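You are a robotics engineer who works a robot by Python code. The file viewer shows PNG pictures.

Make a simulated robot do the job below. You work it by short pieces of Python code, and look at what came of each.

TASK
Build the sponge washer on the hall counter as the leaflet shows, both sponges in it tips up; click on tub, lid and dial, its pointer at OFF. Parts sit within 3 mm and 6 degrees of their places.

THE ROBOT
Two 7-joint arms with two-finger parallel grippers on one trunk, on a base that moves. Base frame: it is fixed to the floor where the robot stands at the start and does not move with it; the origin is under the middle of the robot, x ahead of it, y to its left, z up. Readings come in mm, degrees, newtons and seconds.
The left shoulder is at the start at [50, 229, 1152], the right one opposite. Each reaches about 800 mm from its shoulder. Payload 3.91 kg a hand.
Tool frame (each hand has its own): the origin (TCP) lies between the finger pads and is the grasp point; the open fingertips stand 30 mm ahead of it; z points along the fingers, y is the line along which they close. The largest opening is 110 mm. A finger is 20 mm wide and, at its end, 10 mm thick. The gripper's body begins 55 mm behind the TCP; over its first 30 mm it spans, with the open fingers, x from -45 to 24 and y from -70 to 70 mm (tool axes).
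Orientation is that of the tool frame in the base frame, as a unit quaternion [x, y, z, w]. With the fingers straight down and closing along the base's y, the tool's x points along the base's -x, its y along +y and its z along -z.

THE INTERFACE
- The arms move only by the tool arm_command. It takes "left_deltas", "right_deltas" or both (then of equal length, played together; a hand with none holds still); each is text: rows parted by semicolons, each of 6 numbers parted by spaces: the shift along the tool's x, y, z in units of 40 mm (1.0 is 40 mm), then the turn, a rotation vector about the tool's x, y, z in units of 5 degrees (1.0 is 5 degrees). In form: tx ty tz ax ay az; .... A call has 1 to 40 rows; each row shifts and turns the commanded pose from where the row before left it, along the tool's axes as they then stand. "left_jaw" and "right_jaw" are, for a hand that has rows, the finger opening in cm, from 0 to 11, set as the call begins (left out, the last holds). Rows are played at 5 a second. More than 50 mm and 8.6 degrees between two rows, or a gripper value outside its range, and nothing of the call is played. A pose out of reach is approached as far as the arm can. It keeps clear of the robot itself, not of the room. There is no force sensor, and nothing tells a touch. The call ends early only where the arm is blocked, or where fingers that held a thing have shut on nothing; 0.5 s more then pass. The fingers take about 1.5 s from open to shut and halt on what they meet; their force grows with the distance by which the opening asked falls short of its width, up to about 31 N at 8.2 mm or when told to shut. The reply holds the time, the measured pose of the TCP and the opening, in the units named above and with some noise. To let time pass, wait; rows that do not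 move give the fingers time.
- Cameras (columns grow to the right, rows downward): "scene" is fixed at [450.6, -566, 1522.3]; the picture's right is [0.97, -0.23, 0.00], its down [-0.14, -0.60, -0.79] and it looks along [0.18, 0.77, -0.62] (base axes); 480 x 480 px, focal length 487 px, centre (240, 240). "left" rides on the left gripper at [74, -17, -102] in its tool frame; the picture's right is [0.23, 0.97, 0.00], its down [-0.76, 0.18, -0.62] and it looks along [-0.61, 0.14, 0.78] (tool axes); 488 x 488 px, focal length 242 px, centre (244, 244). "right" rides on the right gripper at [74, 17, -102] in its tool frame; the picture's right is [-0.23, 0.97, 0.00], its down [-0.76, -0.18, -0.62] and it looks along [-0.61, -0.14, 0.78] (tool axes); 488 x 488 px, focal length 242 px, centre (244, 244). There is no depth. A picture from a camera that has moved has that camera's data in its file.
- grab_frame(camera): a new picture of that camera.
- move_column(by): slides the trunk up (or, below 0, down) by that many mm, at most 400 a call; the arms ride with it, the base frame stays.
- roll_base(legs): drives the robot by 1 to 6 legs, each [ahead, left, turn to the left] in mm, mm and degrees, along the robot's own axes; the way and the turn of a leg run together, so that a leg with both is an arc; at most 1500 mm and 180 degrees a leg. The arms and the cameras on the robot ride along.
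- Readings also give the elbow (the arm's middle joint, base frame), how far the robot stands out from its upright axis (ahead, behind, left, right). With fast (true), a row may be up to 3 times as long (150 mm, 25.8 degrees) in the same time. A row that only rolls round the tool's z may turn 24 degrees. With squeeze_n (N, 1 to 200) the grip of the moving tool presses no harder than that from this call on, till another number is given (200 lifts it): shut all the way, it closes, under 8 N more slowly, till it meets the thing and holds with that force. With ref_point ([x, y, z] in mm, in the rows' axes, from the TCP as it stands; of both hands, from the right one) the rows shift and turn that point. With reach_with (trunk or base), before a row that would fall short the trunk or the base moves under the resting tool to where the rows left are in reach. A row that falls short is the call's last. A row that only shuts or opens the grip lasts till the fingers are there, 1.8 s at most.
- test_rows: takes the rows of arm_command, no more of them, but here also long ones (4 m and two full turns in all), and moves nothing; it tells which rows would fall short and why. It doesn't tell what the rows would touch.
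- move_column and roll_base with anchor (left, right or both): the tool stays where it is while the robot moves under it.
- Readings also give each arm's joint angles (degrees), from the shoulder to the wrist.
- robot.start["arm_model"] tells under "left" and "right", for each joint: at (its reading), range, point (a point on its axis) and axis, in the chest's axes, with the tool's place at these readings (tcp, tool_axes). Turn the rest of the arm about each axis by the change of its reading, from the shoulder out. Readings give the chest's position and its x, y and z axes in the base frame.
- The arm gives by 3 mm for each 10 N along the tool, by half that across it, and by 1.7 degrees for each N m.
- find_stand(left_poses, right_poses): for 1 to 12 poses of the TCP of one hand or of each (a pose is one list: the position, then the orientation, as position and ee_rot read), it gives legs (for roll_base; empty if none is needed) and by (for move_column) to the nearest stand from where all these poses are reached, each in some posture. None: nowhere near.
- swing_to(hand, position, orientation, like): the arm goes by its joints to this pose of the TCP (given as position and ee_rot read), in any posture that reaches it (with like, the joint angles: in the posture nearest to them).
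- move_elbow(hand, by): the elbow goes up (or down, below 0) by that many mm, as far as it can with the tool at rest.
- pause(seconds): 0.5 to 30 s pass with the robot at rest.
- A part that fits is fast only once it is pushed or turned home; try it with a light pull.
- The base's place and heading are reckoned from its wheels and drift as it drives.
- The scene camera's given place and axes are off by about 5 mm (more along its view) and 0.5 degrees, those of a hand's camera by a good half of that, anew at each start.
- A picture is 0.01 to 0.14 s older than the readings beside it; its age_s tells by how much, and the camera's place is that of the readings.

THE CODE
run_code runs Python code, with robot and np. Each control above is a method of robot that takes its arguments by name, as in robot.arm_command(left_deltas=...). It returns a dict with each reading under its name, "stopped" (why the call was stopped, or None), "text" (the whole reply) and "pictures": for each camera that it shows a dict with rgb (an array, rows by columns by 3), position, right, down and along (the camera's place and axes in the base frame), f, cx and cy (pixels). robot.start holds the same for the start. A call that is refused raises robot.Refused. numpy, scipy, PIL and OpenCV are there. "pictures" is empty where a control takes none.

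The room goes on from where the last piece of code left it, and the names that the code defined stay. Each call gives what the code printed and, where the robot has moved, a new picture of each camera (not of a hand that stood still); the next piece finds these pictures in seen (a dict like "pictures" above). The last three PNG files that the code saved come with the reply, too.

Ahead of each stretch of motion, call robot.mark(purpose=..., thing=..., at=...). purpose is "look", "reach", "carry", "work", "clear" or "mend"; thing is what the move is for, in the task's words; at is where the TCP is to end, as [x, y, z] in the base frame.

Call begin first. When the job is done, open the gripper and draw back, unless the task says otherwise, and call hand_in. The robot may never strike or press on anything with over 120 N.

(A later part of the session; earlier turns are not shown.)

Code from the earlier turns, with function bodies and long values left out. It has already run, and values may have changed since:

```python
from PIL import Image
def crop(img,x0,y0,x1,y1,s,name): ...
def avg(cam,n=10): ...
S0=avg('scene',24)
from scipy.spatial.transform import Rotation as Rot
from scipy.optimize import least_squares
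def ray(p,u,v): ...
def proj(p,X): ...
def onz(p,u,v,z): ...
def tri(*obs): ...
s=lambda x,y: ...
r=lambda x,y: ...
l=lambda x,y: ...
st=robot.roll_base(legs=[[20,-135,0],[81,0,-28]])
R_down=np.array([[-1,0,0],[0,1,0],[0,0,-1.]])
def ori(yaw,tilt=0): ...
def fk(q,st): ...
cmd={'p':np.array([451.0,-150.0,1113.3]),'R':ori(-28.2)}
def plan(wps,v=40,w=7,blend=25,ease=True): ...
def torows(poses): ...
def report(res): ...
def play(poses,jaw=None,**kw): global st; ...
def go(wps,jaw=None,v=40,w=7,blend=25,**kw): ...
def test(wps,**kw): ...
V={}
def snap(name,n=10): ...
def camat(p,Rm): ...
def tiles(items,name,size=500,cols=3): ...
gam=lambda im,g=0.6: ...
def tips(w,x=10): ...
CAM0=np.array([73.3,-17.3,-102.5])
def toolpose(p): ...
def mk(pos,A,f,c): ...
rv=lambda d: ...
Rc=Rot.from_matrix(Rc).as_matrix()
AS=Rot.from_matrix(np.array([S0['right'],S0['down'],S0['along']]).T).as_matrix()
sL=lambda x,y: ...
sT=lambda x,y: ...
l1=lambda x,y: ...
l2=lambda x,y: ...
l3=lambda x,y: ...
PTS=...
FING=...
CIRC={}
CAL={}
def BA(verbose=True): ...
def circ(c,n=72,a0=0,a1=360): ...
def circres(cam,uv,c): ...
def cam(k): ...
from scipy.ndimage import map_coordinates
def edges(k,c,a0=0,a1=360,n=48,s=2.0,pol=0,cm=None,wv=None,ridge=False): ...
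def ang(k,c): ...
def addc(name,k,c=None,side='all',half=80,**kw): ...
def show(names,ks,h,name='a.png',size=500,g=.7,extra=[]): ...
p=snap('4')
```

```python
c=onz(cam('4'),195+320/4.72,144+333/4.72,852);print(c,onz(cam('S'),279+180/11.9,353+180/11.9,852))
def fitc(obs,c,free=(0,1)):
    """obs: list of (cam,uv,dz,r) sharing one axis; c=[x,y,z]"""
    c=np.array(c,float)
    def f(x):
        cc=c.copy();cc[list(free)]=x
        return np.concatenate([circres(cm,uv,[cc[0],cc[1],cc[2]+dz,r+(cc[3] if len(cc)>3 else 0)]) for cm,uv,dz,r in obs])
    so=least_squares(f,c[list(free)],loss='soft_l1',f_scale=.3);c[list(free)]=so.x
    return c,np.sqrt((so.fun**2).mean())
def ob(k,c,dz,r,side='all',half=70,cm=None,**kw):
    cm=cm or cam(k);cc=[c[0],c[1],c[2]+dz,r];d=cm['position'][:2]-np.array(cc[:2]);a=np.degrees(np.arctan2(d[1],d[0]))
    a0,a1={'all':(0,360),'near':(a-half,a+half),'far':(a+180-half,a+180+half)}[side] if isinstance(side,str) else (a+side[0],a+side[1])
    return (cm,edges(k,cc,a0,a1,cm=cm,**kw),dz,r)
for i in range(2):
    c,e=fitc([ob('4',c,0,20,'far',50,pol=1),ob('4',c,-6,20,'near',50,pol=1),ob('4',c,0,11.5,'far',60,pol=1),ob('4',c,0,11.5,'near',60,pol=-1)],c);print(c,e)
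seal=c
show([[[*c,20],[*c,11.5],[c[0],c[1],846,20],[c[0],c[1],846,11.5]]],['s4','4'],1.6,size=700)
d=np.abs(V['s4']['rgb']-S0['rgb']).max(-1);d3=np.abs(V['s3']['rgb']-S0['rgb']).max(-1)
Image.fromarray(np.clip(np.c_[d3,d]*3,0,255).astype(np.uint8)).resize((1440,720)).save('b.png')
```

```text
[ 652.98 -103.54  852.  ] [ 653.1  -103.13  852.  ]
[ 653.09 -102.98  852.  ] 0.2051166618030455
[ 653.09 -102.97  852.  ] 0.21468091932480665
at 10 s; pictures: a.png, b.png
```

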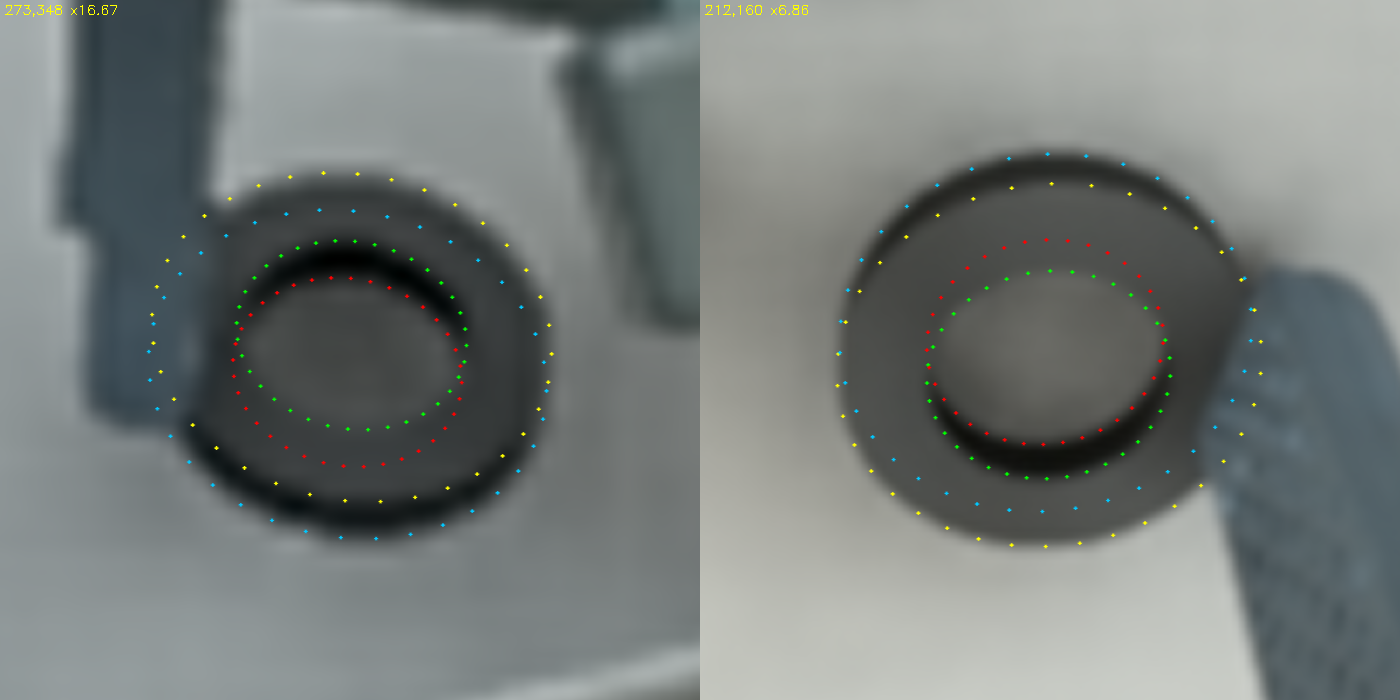

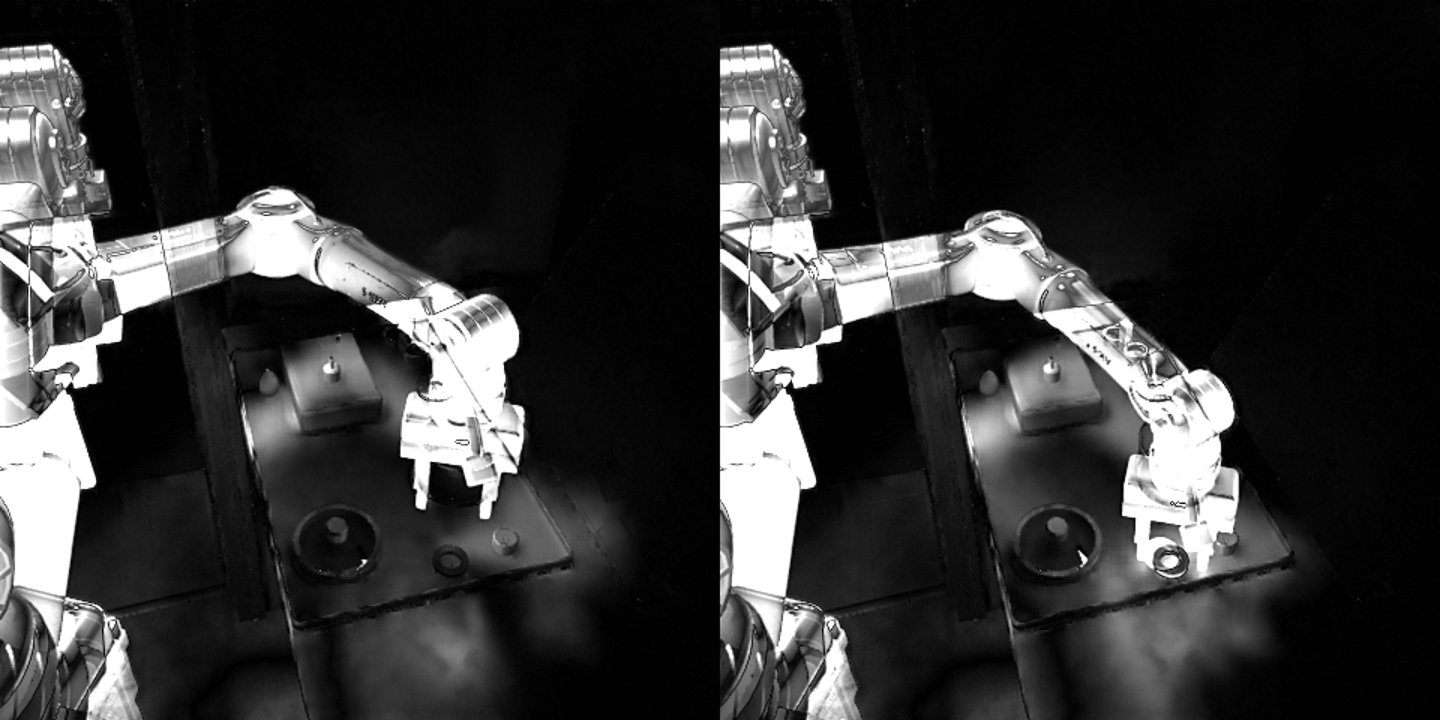

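```python
robot.mark(purpose='mend',thing='seal ring',at=[653,-103,879])
go([([660.5,-113.7,891],ori(65)),([653.4,-102,891],ori(65)),([653.4,-102,886],ori(65))],v=7,blend=4)
p=snap('5');print(toolpose(p)[0])
c=seal
for i in range(2):
    c,e=fitc([ob('5',c,0,20,'far',50,pol=1),ob('5',c,-6,20,'near',50,pol=1),ob('5',c,0,11.5,'far',60,pol=1),ob('5',c,0,11.5,'near',60,pol=-1)],c);print(c,e)
```

```text
t 12.1 stopped None cmd [ 653.4 -102.   886. ] meas-cmd [ 0.1 -0.5  0.6] fk-cmd [-0.99 -0.74 -0.97] rot err [-0.1  -0.06  0.19] w 54.5
  q [73.6, 59.2, -82.1, 98.8, -99.2, 85.1, -47.3] elbow [519.0, 165.3, 1105.5] chest [97.9, -158.3, 1150.7] [-372.0, 131.0]
[ 653.19 -102.24  886.37]
[ 653.28 -103.15  852.  ] 1.0093337291757523
[ 653.41 -103.33  852.  ] 1.0108334330929285
at 12 s; pictures: scene, left
```

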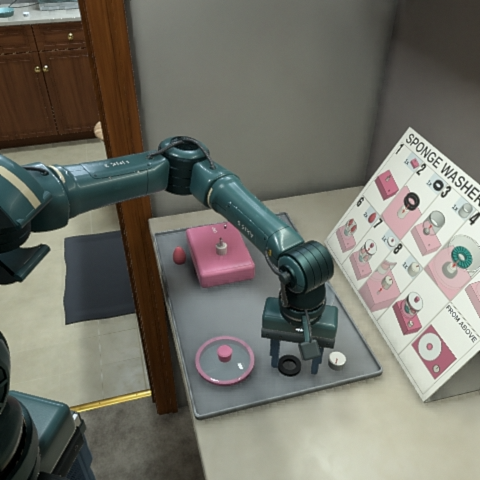

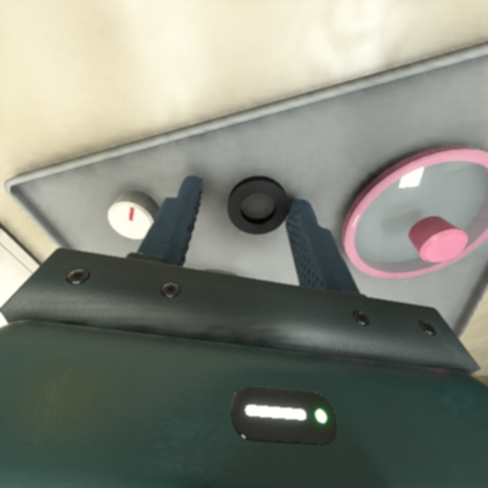

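```python
def sealfit(k,c):
    for i in range(3):
        c,e=fitc([ob(k,c,0,20,'far',50,pol=1),ob(k,c,-6,20,'near',50,pol=1),ob(k,c,0,11.5,'far',60,pol=1),ob(k,c,0,11.5,'near',60,pol=-1)],c)
    return c,e
c,e=sealfit('5',onz(cam('5'),259,208,852));print(c,e,sealfit('s5',c))
snap('5b');print(sealfit('5b',c),sealfit('s5b',c))
show([[[*c,20],[*c,11.5],[c[0],c[1],846,20],[c[0],c[1],846,11.5]],[[728,-106.5,860,14],[728,-106.5,846,14]]],['s5b','5b'],2,size=700)
print(st['text'])
```

```text
[647.45 -93.33 852.  ] 0.24167312355267012 (array([647.97, -94.02, 852.  ]), np.float64(0.09324043601168343))
(array([647.46, -93.34, 852.  ]), np.float64(0.23339189063672972)) (array([647.98, -94.03, 852.  ]), np.float64(0.09043585433415645))
clock: 12.1
left_position: [653.5, -102.5, 886.6]
left_ee_rot: [-0.539, 0.843, -0.001, 0.0]
left_gripper_width: 54.5
left_joint angles: [73.6, 59.2, -82.1, 98.8, -99.2, 85.1, -47.3]
left_elbow: [519.0, 165.3, 1105.5]
right_position: [337.4, -415.6, 1152.4]
right_ee_rot: [0.244, 0.97, 0.0, 0.001]
right_gripper_width: 109.9
right_joint angles: [100.0, 33.0, -62.3, 115.3, -66.3, 115.2, -90.1]
right_elbow: [195.4, -638.4, 1207.1]
left joints allow a turn about the tool's z of: [120.0, -220.0]
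trunk travel left (down, up): [-372.0, 131.0]
robot x, y, heading: [100.8, -159.5, -28.0]
stands out: [520.0, 295.0, 550.0, 452.0]
chest position: [97.9, -158.3, 1150.7]
chest axes: [[0.8817, -0.4718, 0.0], [0.4718, 0.8817, 0.0], [0.0, 0.0, 1.0]]
at 12 s; pictures: a.png
```

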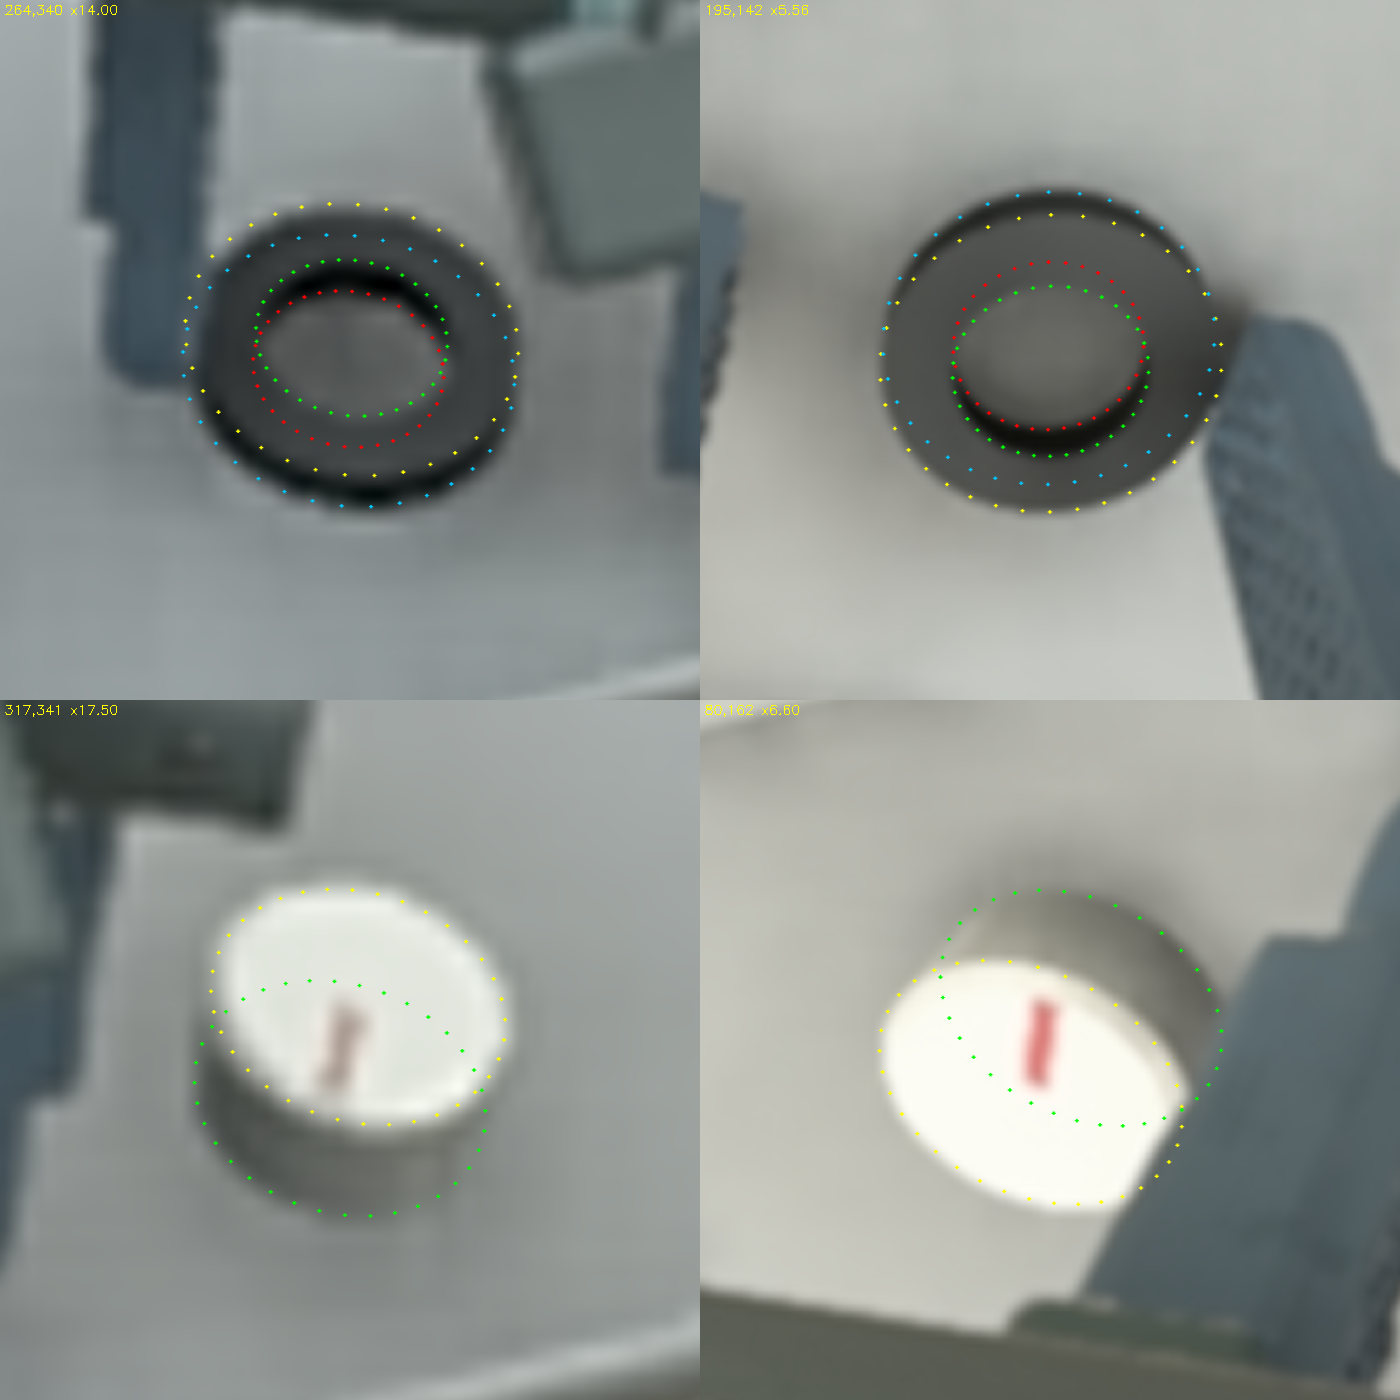

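```python
go([([647.8,-93.3,886],ori(65)),([647.8,-93.3,878.3],ori(65))],v=6,blend=3,jaw=66)
p=snap('6');print(toolpose(p)[0])
c,e=sealfit('6',c);print(c,e,sealfit('s6',c))
```

```text
t 13.3 stopped None cmd [647.8 -93.3 878.3] meas-cmd [-1.4  0.3  0.3] fk-cmd [-1.67 -0.55 -0.4 ] rot err [-0.1  -0.06  0.19] w 66.1
  q [72.5, 61.0, -82.4, 100.7, -99.8, 83.9, -47.1] elbow [515.7, 176.9, 1102.5] chest [97.9, -158.3, 1150.7] [-372.0, 131.0]
[646.25 -93.9  878.95]
[647.05 -94.39 852.  ] 0.2595872496244752 (array([647.97, -94.02, 852.  ]), np.float64(0.3288657071808309))
at 13 s; pictures: scene, left
```

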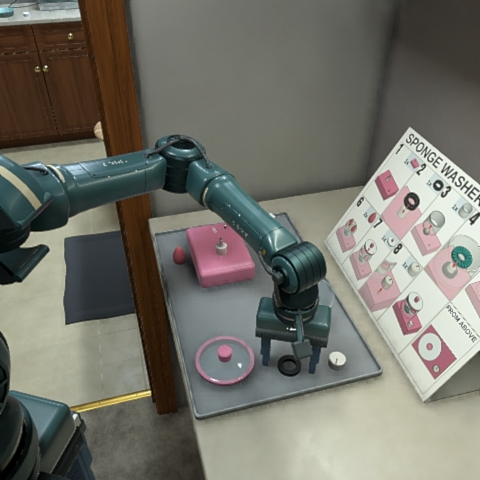

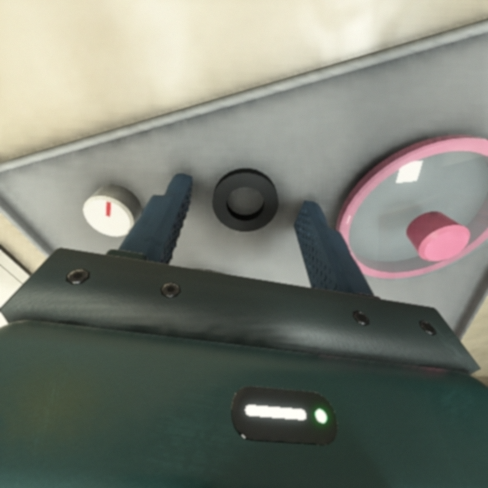

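```python
def grip(jaw,**kw):
    return play([(cmd['p'].copy(),cmd['R'].copy())],jaw,**kw)
robot.mark(purpose='reach',thing='seal ring',at=[648,-94,879])
grip(0,squeeze_n=12)
p=snap('7');print(toolpose(p)[0])
c,e=sealfit('7',c);print(c,e,sealfit('s7',c))
S=cam('S');z10=lambda x,y:(170+x/10,205+y/10)
b=onz(S,*z10(590,783),846)
for z in (876,878,880,882,884):print(z,b,onz(S,*z10(590,662),z),onz(S,*z10(515,470),z))
show([[[588,183,880,11],[588,183,898,11],[588,183,916,2.5]],[[709,9,846,48],[709,9,911,49],[709,9,848,11]]],['S','3'],1.6,size=700)
```

```text
t 15.3 stopped None cmd [647.8 -93.3 878.3] meas-cmd [-1.4  0.3  0.3] fk-cmd [-1.67 -0.55 -0.4 ] rot err [-0.1  -0.06  0.19] w 38.7
  q [72.5, 61.0, -82.4, 100.7, -99.8, 83.9, -47.1] elbow [515.7, 176.9, 1102.5] chest [97.9, -158.3, 1150.7] [-372.0, 131.0]
[646.29 -93.9  878.95]
[646.28 -93.94 852.  ] 0.2683878266221466 (array([647.08, -93.77, 852.  ]), np.float64(0.32338154204441394))
876 [591.82 129.17 846.  ] [592.82 132.17 876.  ] [590.23 194.19 876.  ]
878 [591.82 129.17 846.  ] [592.37 129.99 878.  ] [589.79 191.82 878.  ]
880 [591.82 129.17 846.  ] [591.92 127.8  880.  ] [589.35 189.44 880.  ]
882 [591.82 129.17 846.  ] [591.47 125.62 882.  ] [588.91 187.07 882.  ]
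884 [591.82 129.17 846.  ] [591.02 123.44 884.  ] [588.47 184.69 884.  ]
at 15 s; pictures: scene, left, a.png
```

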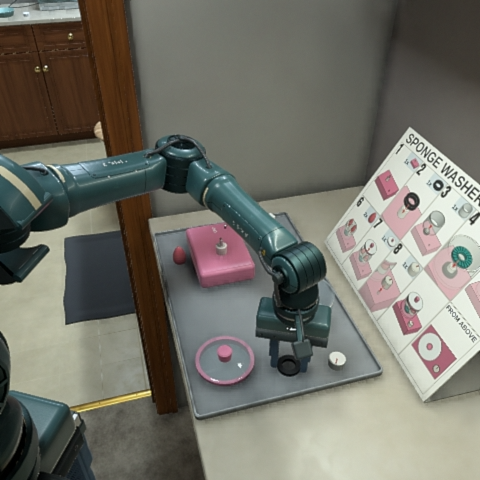

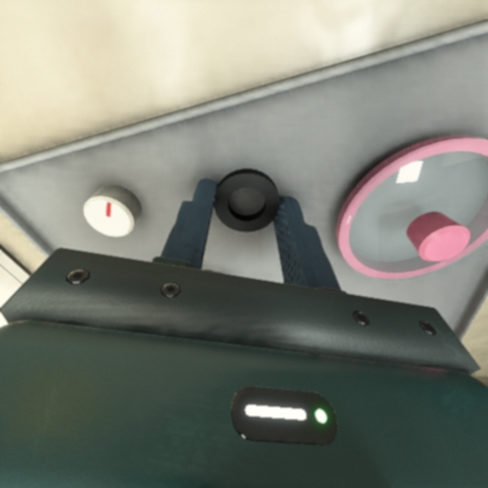

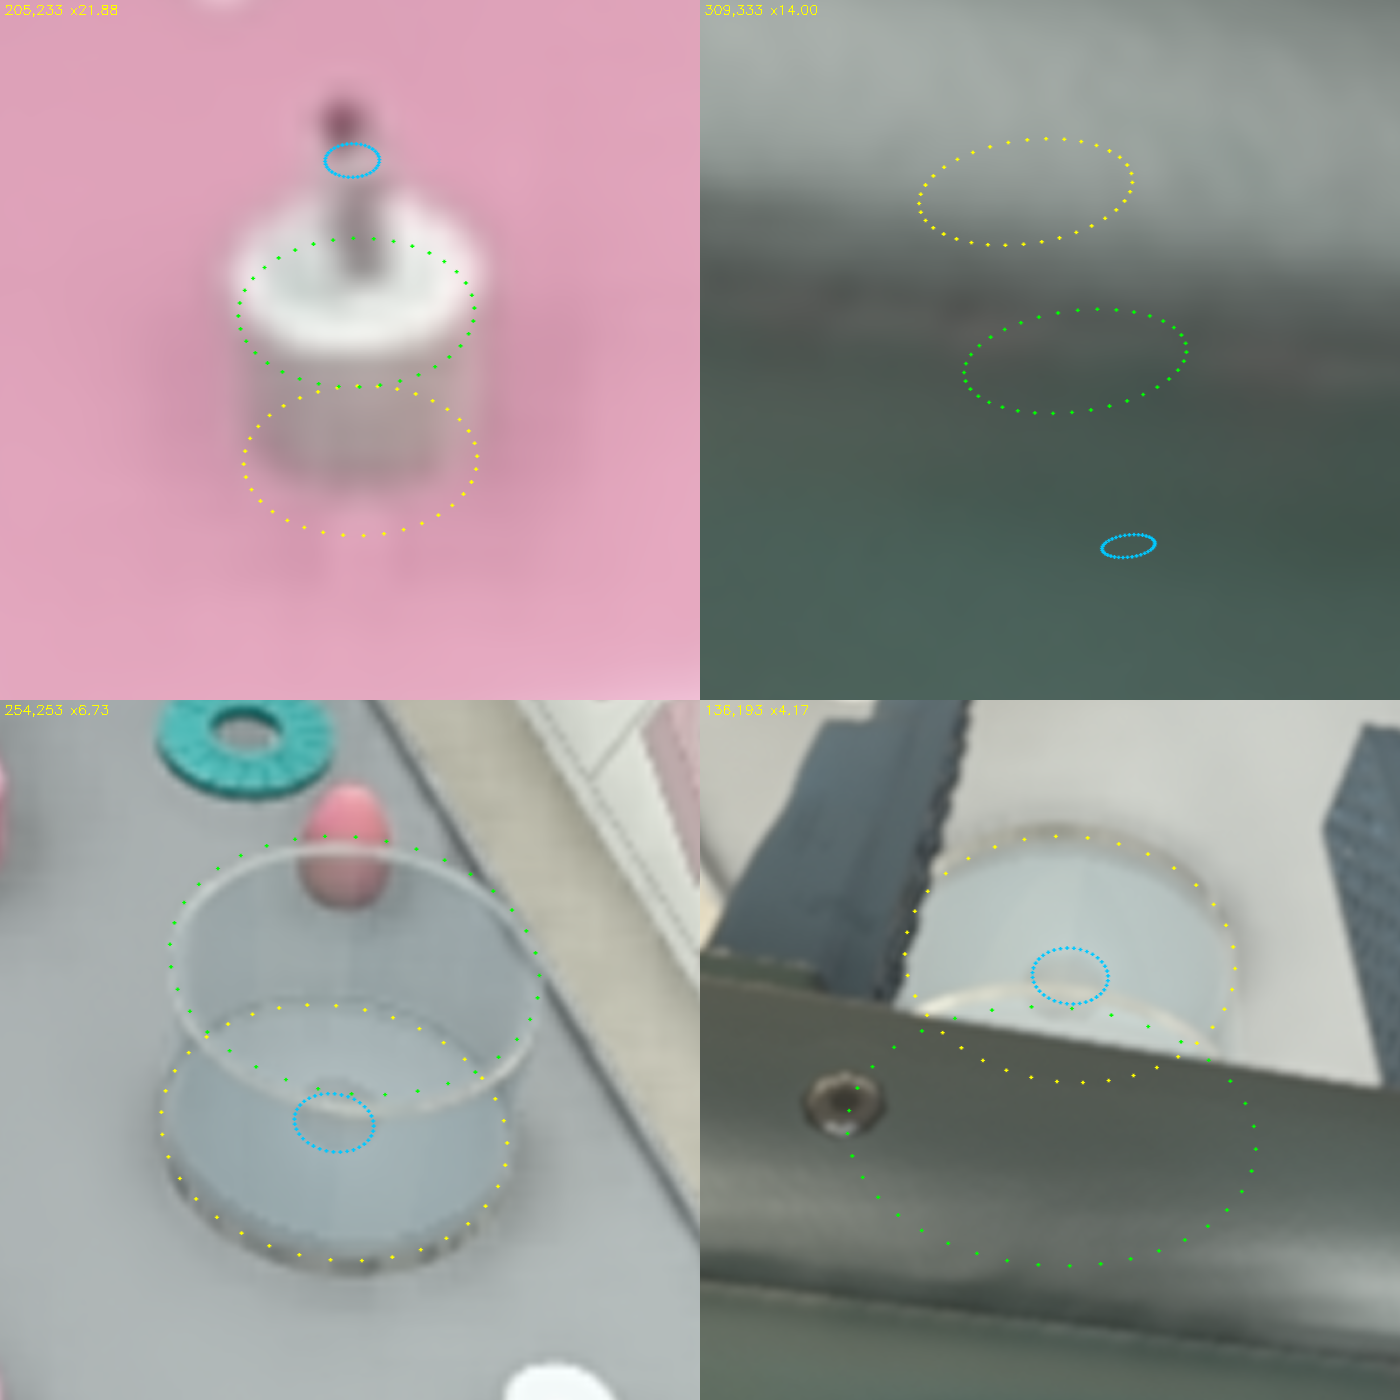

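```python
robot.mark(purpose='carry',thing='seal ring',at=[589,189,914])
go([([645,-88,950],ori(65)),([600,130,1025],ori(50)),([589.3,189,1012],ori(45))],v=42,blend=45)
p=snap('8');print(toolpose(p)[0])
crop(p['rgb'],0,0,488,330,3,'b.png')
show([[[589.3,189,880.5,11],[589.3,189,898.5,11],[589.3,189,916.5,2.5]]],['s8','8'],1.8,size=700)
```

```text
t 18.0 stopped None cmd [ 589.3  189.  1012. ] meas-cmd [-3.  -2.9 -2.7] fk-cmd [-1.38 -3.16 -2.38] rot err [-0.11 -0.04  0.03] w 38.7
  q [83.4, 108.6, -76.3, 110.8, -85.3, 96.1, -104.1] elbow [322.7, 321.9, 1164.9] chest [98.0, -158.3, 1151.7] [-372.0, 131.0]
[ 587.22  186.18 1010.42]
at 18 s; pictures: scene, left, b.png, a.png
```

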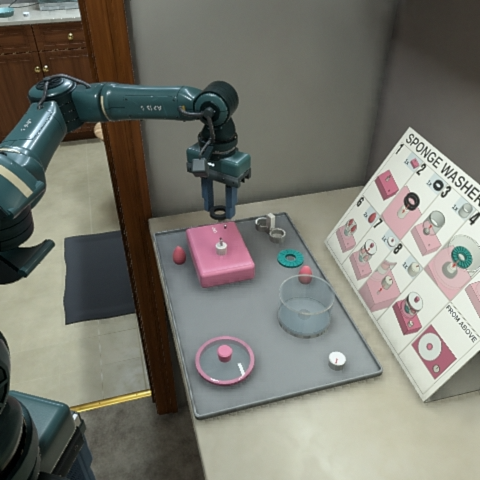

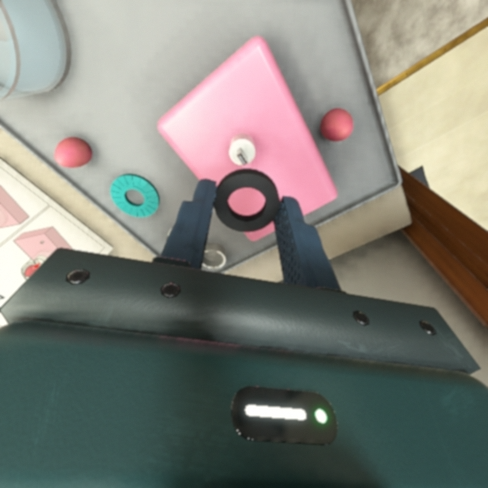

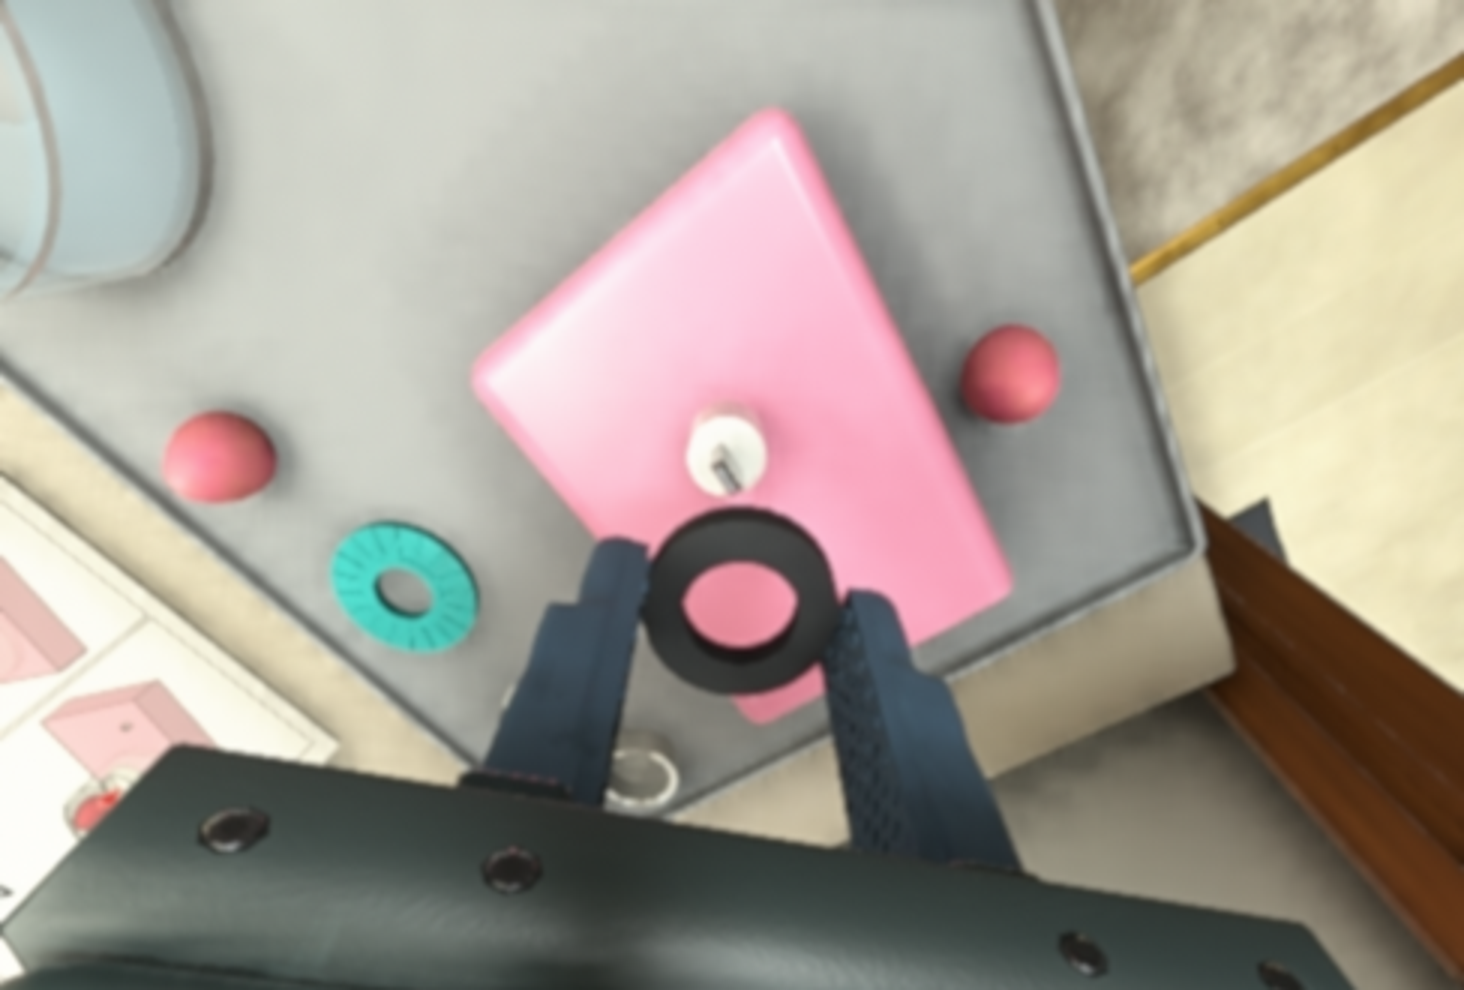

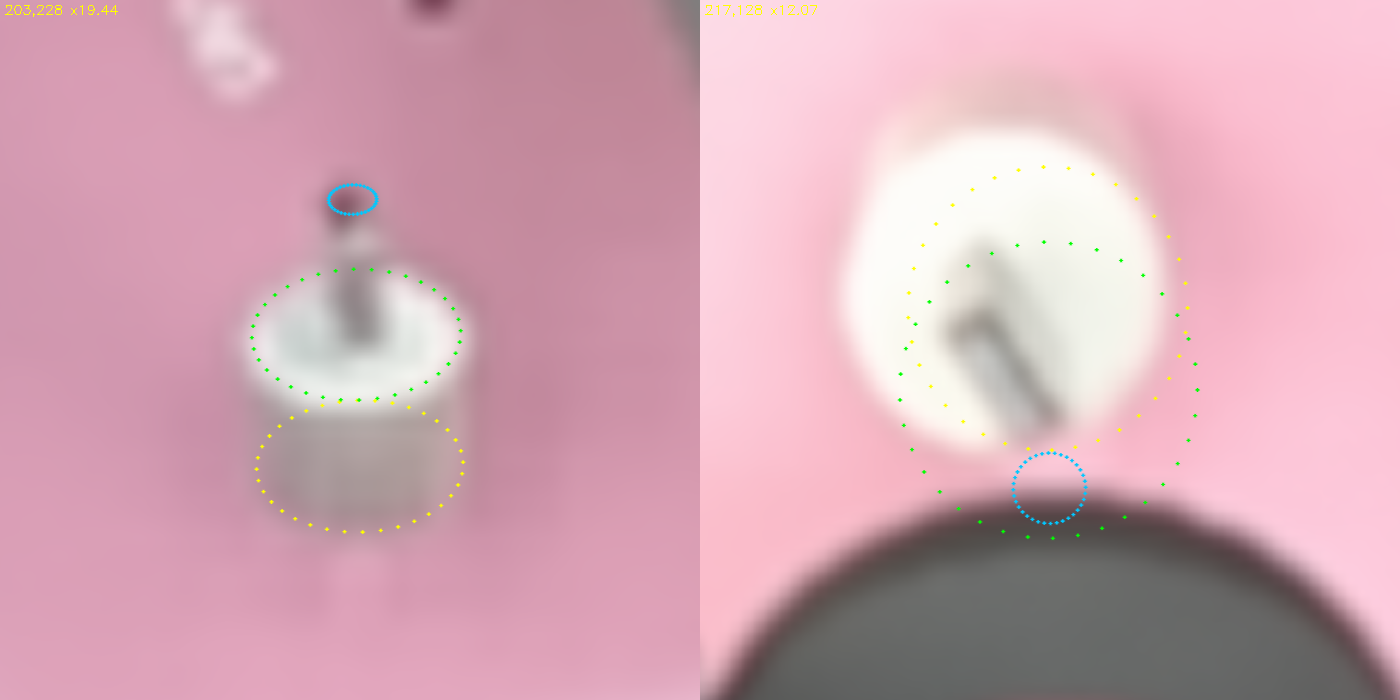

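```python
l8=lambda x,y:('8',x/3,y/3)
print(tri((S,203+358/19.44,228+338/19.44),(cam('8'),217+303/12.07,128+290/12.07)))
print(tri((S,170+120.5,205+52.6),(cam('8'),404/3,592/3)))
tp,tR=toolpose(V['8']);hs=tp+tR@[0,0,26.95]
print(V['8']['position']-tR@CAM0)
show([[[735,170.5,852,28],[735,170.5,852,11.5]],[[*hs,20],[*hs,11.5]]],['s8','8','1'],1.4,size=500)
```

```text
(array([587.11, 178.63, 906.38]), array([0.44, 0.44]))
(array([734.71, 170.31, 852.44]), array([0.31, 0.31]))
[ 586.84  185.91 1011.62]
at 18 s; pictures: a.png
```

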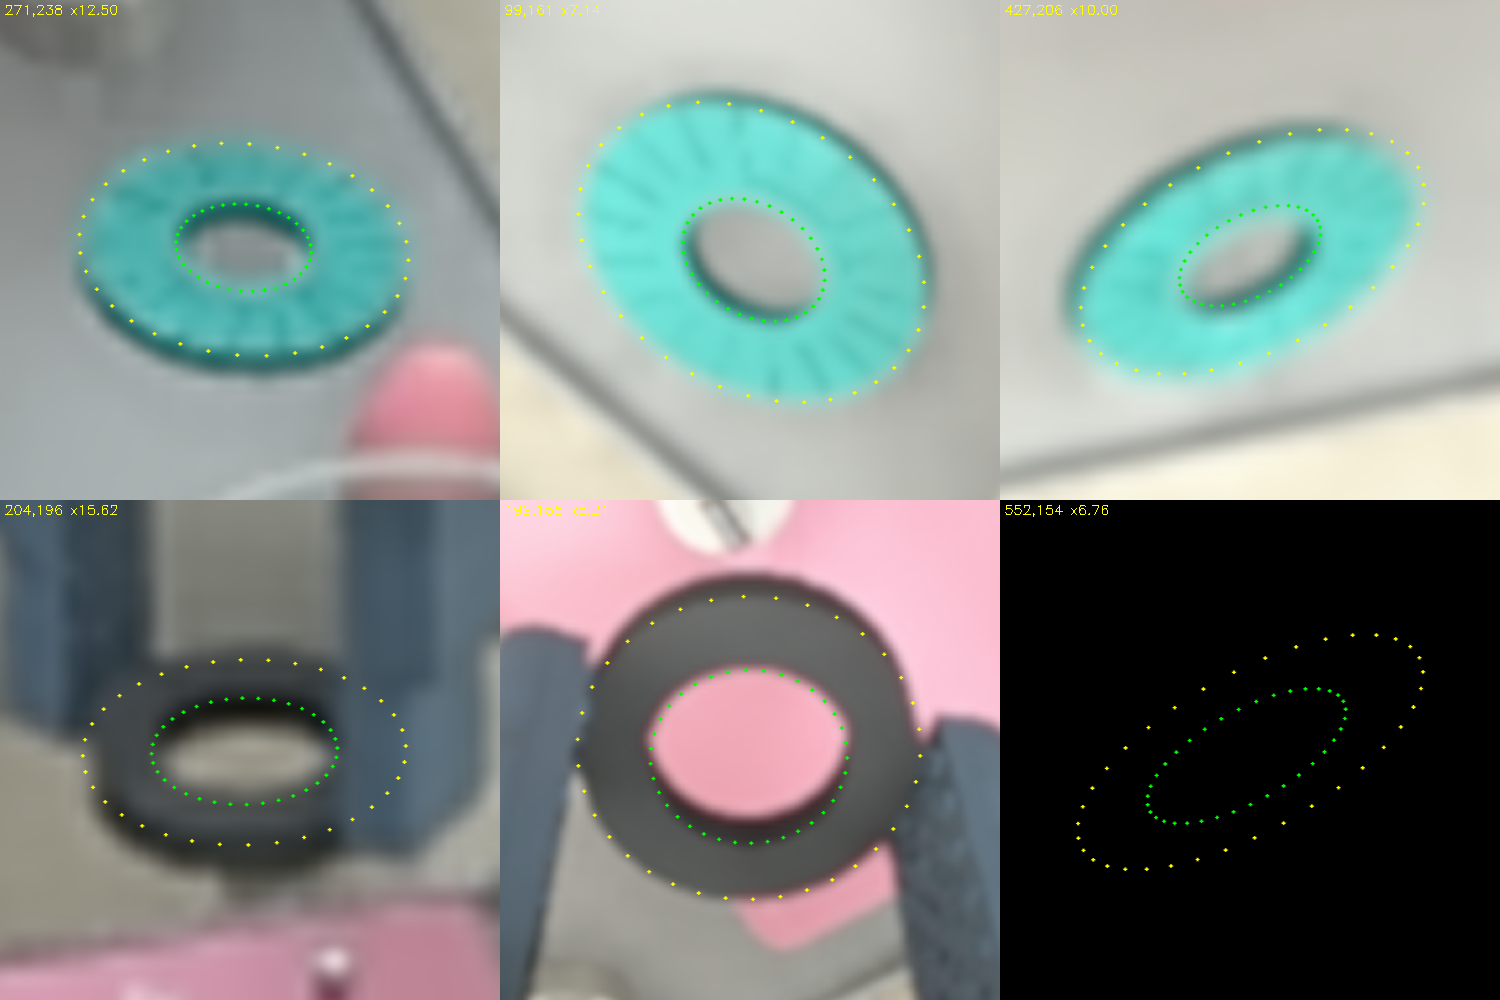

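```python
CIRC.clear()
for k in ['S','5','6']:addc('dial',k,[728,-106.5,860,14],pol=-1)
for k in ['S','8']:addc('hub',k,[587.1,178.6,906.4,11.2],side='near',half=145,pol=-1,wv=[0,1,0])
for k in ['S','1','3']:addc('lidin',k,[544.5,-61.9,856.5,43.3],pol=1,wv=[1,-.5,0])
for k in ['4','5','6']:addc('lidin',k,[544.5,-61.9,856.5,43.3],side=(-100,110),pol=1,wv=[1,-.5,0])
PTS['disc'].append(l8(404,592));PTS['BL'].append(l8(340,746))
PTS['trayNL']=[sT(52,170),l8(1199,548)]
BA(False);print(CAL['sd'])
hub=CAL['circ']['hub'].copy()
show([['hub',[hub[0],hub[1],888,11]],['dial']],['S','8','6'],1.8,size=500)
# seal in the tool frame (flip so that z is up)
def Hcam():
    h=CAL['cams']['H'];return mk(R_down@h['position'],R_down@np.array([h['right'],h['down'],h['along']]).T,241.8,244)
c=np.array([0,0,-27.])
for free in [(0,1),(0,1,2)]:
  for k in ['7','8']:
    for i in range(2):c,e=fitc([ob(k,c,0,20,'far',50,pol=1,cm=Hcam()),ob(k,c,-6,20,'near',50,pol=1,cm=Hcam()),ob(k,c,-6,11.5,'far',50,pol=-1,cm=Hcam()),ob(k,c,0,11.5,'near',60,pol=-1,cm=Hcam())],c,free)
    print(k,c,e)
```

```text
dial [ 727.28 -106.38  859.9    14.09] ['S:0.11', '5:0.68', '6:0.33']
hub [587.2  179.23 904.97  11.18] ['S:0.08', '8:0.40']
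lidin [543.57 -61.79 856.68  43.13] ['S:0.18', '1:0.28', '3:0.10', '4:0.28', '5:0.18', '6:0.24']
hand [-2.67 -0.76 -0.01 -0.05 -0.02  0.2 ] [0.43 0.27 0.47 0.07 0.11 0.08] 
scene [-2.28 -8.58  1.88 -0.34  0.05  0.15] finger [-0.67  0.99 -0.21]
 view 1 [ 0.16 -0.22  0.15 -0.02 -0.04  0.01]
 view 2 [-0.04  0.08 -0.16  0.    0.01  0.02]
 view 3 [-0.46 -0.07  0.28  0.    0.02  0.  ]
 view 4 [-0.21 -0.04 -0.03 -0.01  0.    0.01]
 view 5 [-0.01 -0.18 -0.29 -0.02 -0.   -0.01]
 view 6 [ 0.32  0.54  0.01 -0.01  0.   -0.01]
 view 8 [ 0.21 -0.01  0.03 -0.   -0.02 -0.  ]
{'dial': array([0.78, 0.69, 1.28, 0.13]), 'hub': array([0.43, 0.56, 1.04, 0.11]), 'lidin': array([0.29, 0.38, 0.67, 0.1 ])}
7 [  0.03   0.01 -27.  ] 0.2781878133487626
8 [  0.02  -0.02 -27.  ] 0.1646803802079552
7 [ -0.02  -0.   -26.89] 0.2782408307714187
8 [ -0.13  -0.06 -26.7 ] 0.15542533869580474
at 18 s; pictures: a.png
```

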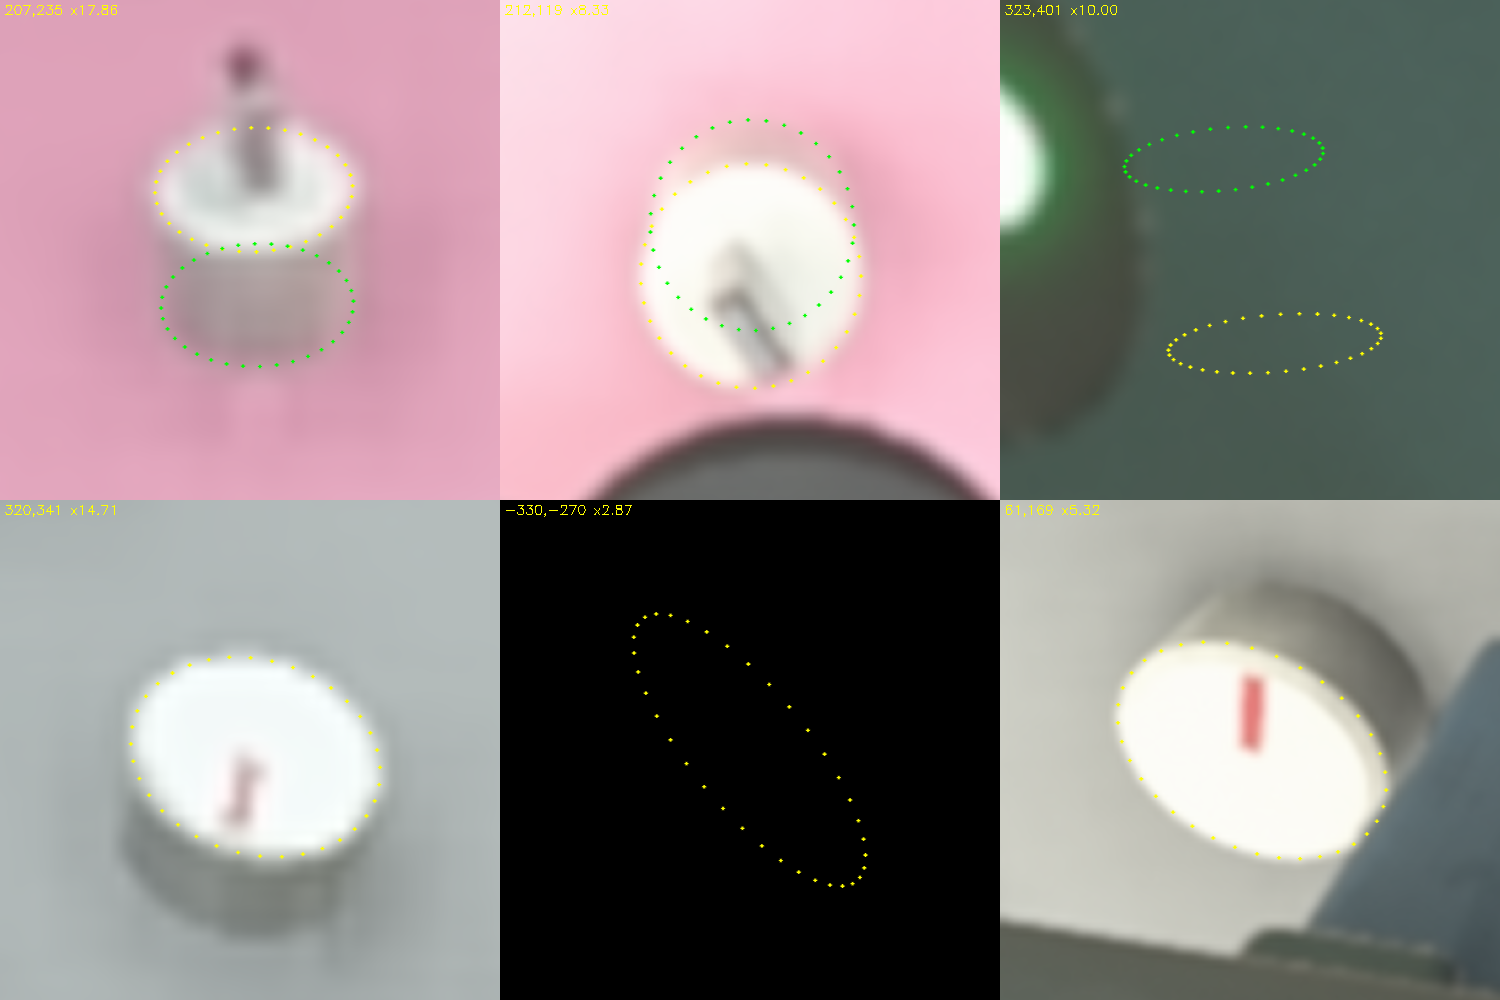

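```python
go([([588.8,181.2,968],ori(45)),([588.8,181.2,943],ori(45))],v=20,blend=12)
p=snap('9');print(toolpose(p)[0])
tp,tR=toolpose(p);hs=tp+tR@[0,0,26.95]
show([['hub',[hub[0],hub[1],887,11],[*hs,11.5]]],['s9','9'],1.8,size=750)
```

```text
t 19.6 stopped None cmd [588.8 181.2 943. ] meas-cmd [-1.8 -0.3 -2.7] fk-cmd [-1.68 -0.61 -2.73] rot err [-0.11 -0.04  0.03] w 38.7
  q [78.0, 108.4, -85.3, 112.1, -89.0, 82.3, -103.0] elbow [323.8, 321.9, 1166.9] chest [97.9, -158.3, 1151.7] [-372.0, 131.0]
[587.82 180.87 941.1 ]
at 20 s; pictures: scene, left, a.png
```

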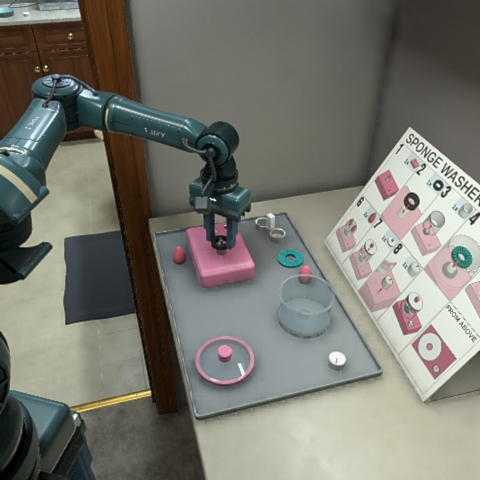

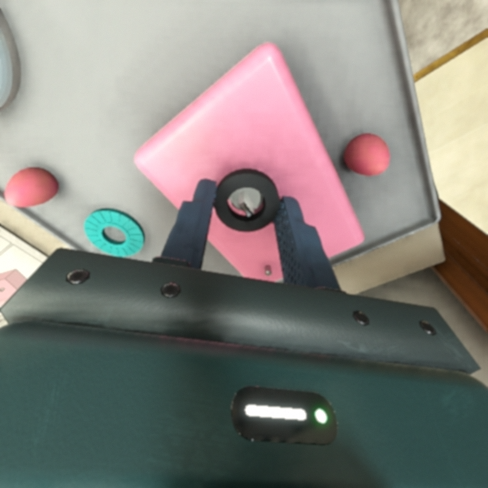

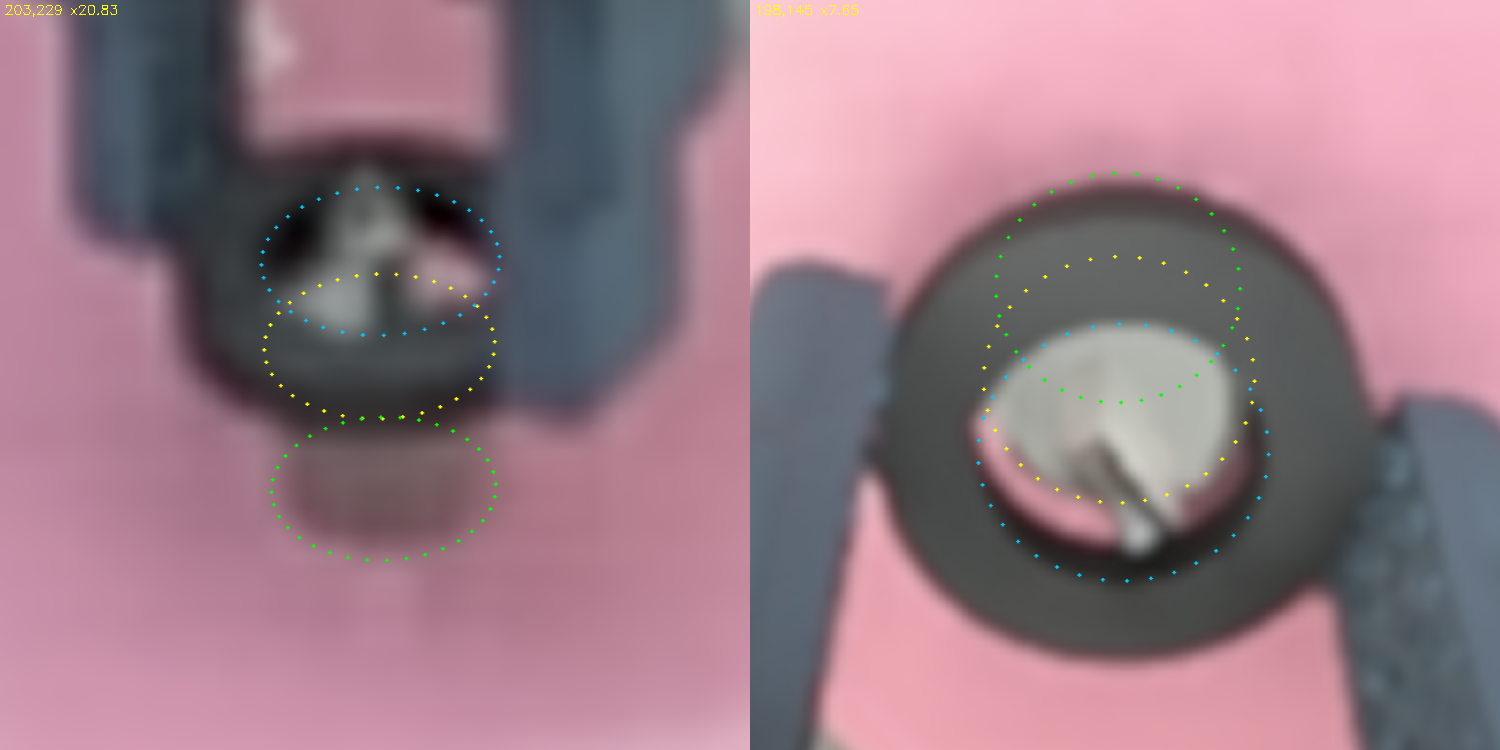

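```python
c=np.array([*hub[:3],0.])
for i in range(3):
    o=ob('9',c,0,10+c[3],'far',85,pol=1,wv=[1,-1,0],s=2.5);c,e=fitc([(o[0],o[1],0,10)],c,(0,1,3))
print(c,e,'seal',hs)
tiles([(V['9']['rgb']*1.5,246,202,24,[o[1]]),(gam(V['8']['rgb'],2.5),242,150,20),(V['s9']['rgb']*1.8,221,246,14),(V['9']['rgb']*1.2,268,268,14)],'a.png',700,2)
show([[[735,170.5,852,28],[735,170.5,852,11.5]]],['s9','8','9'],1.4,'b.png',size=500)
```

```text
[587.8  180.51 904.97   0.36] 0.47671002191085304 seal [587.85 180.83 914.15]
at 20 s; pictures: a.png, b.png
```

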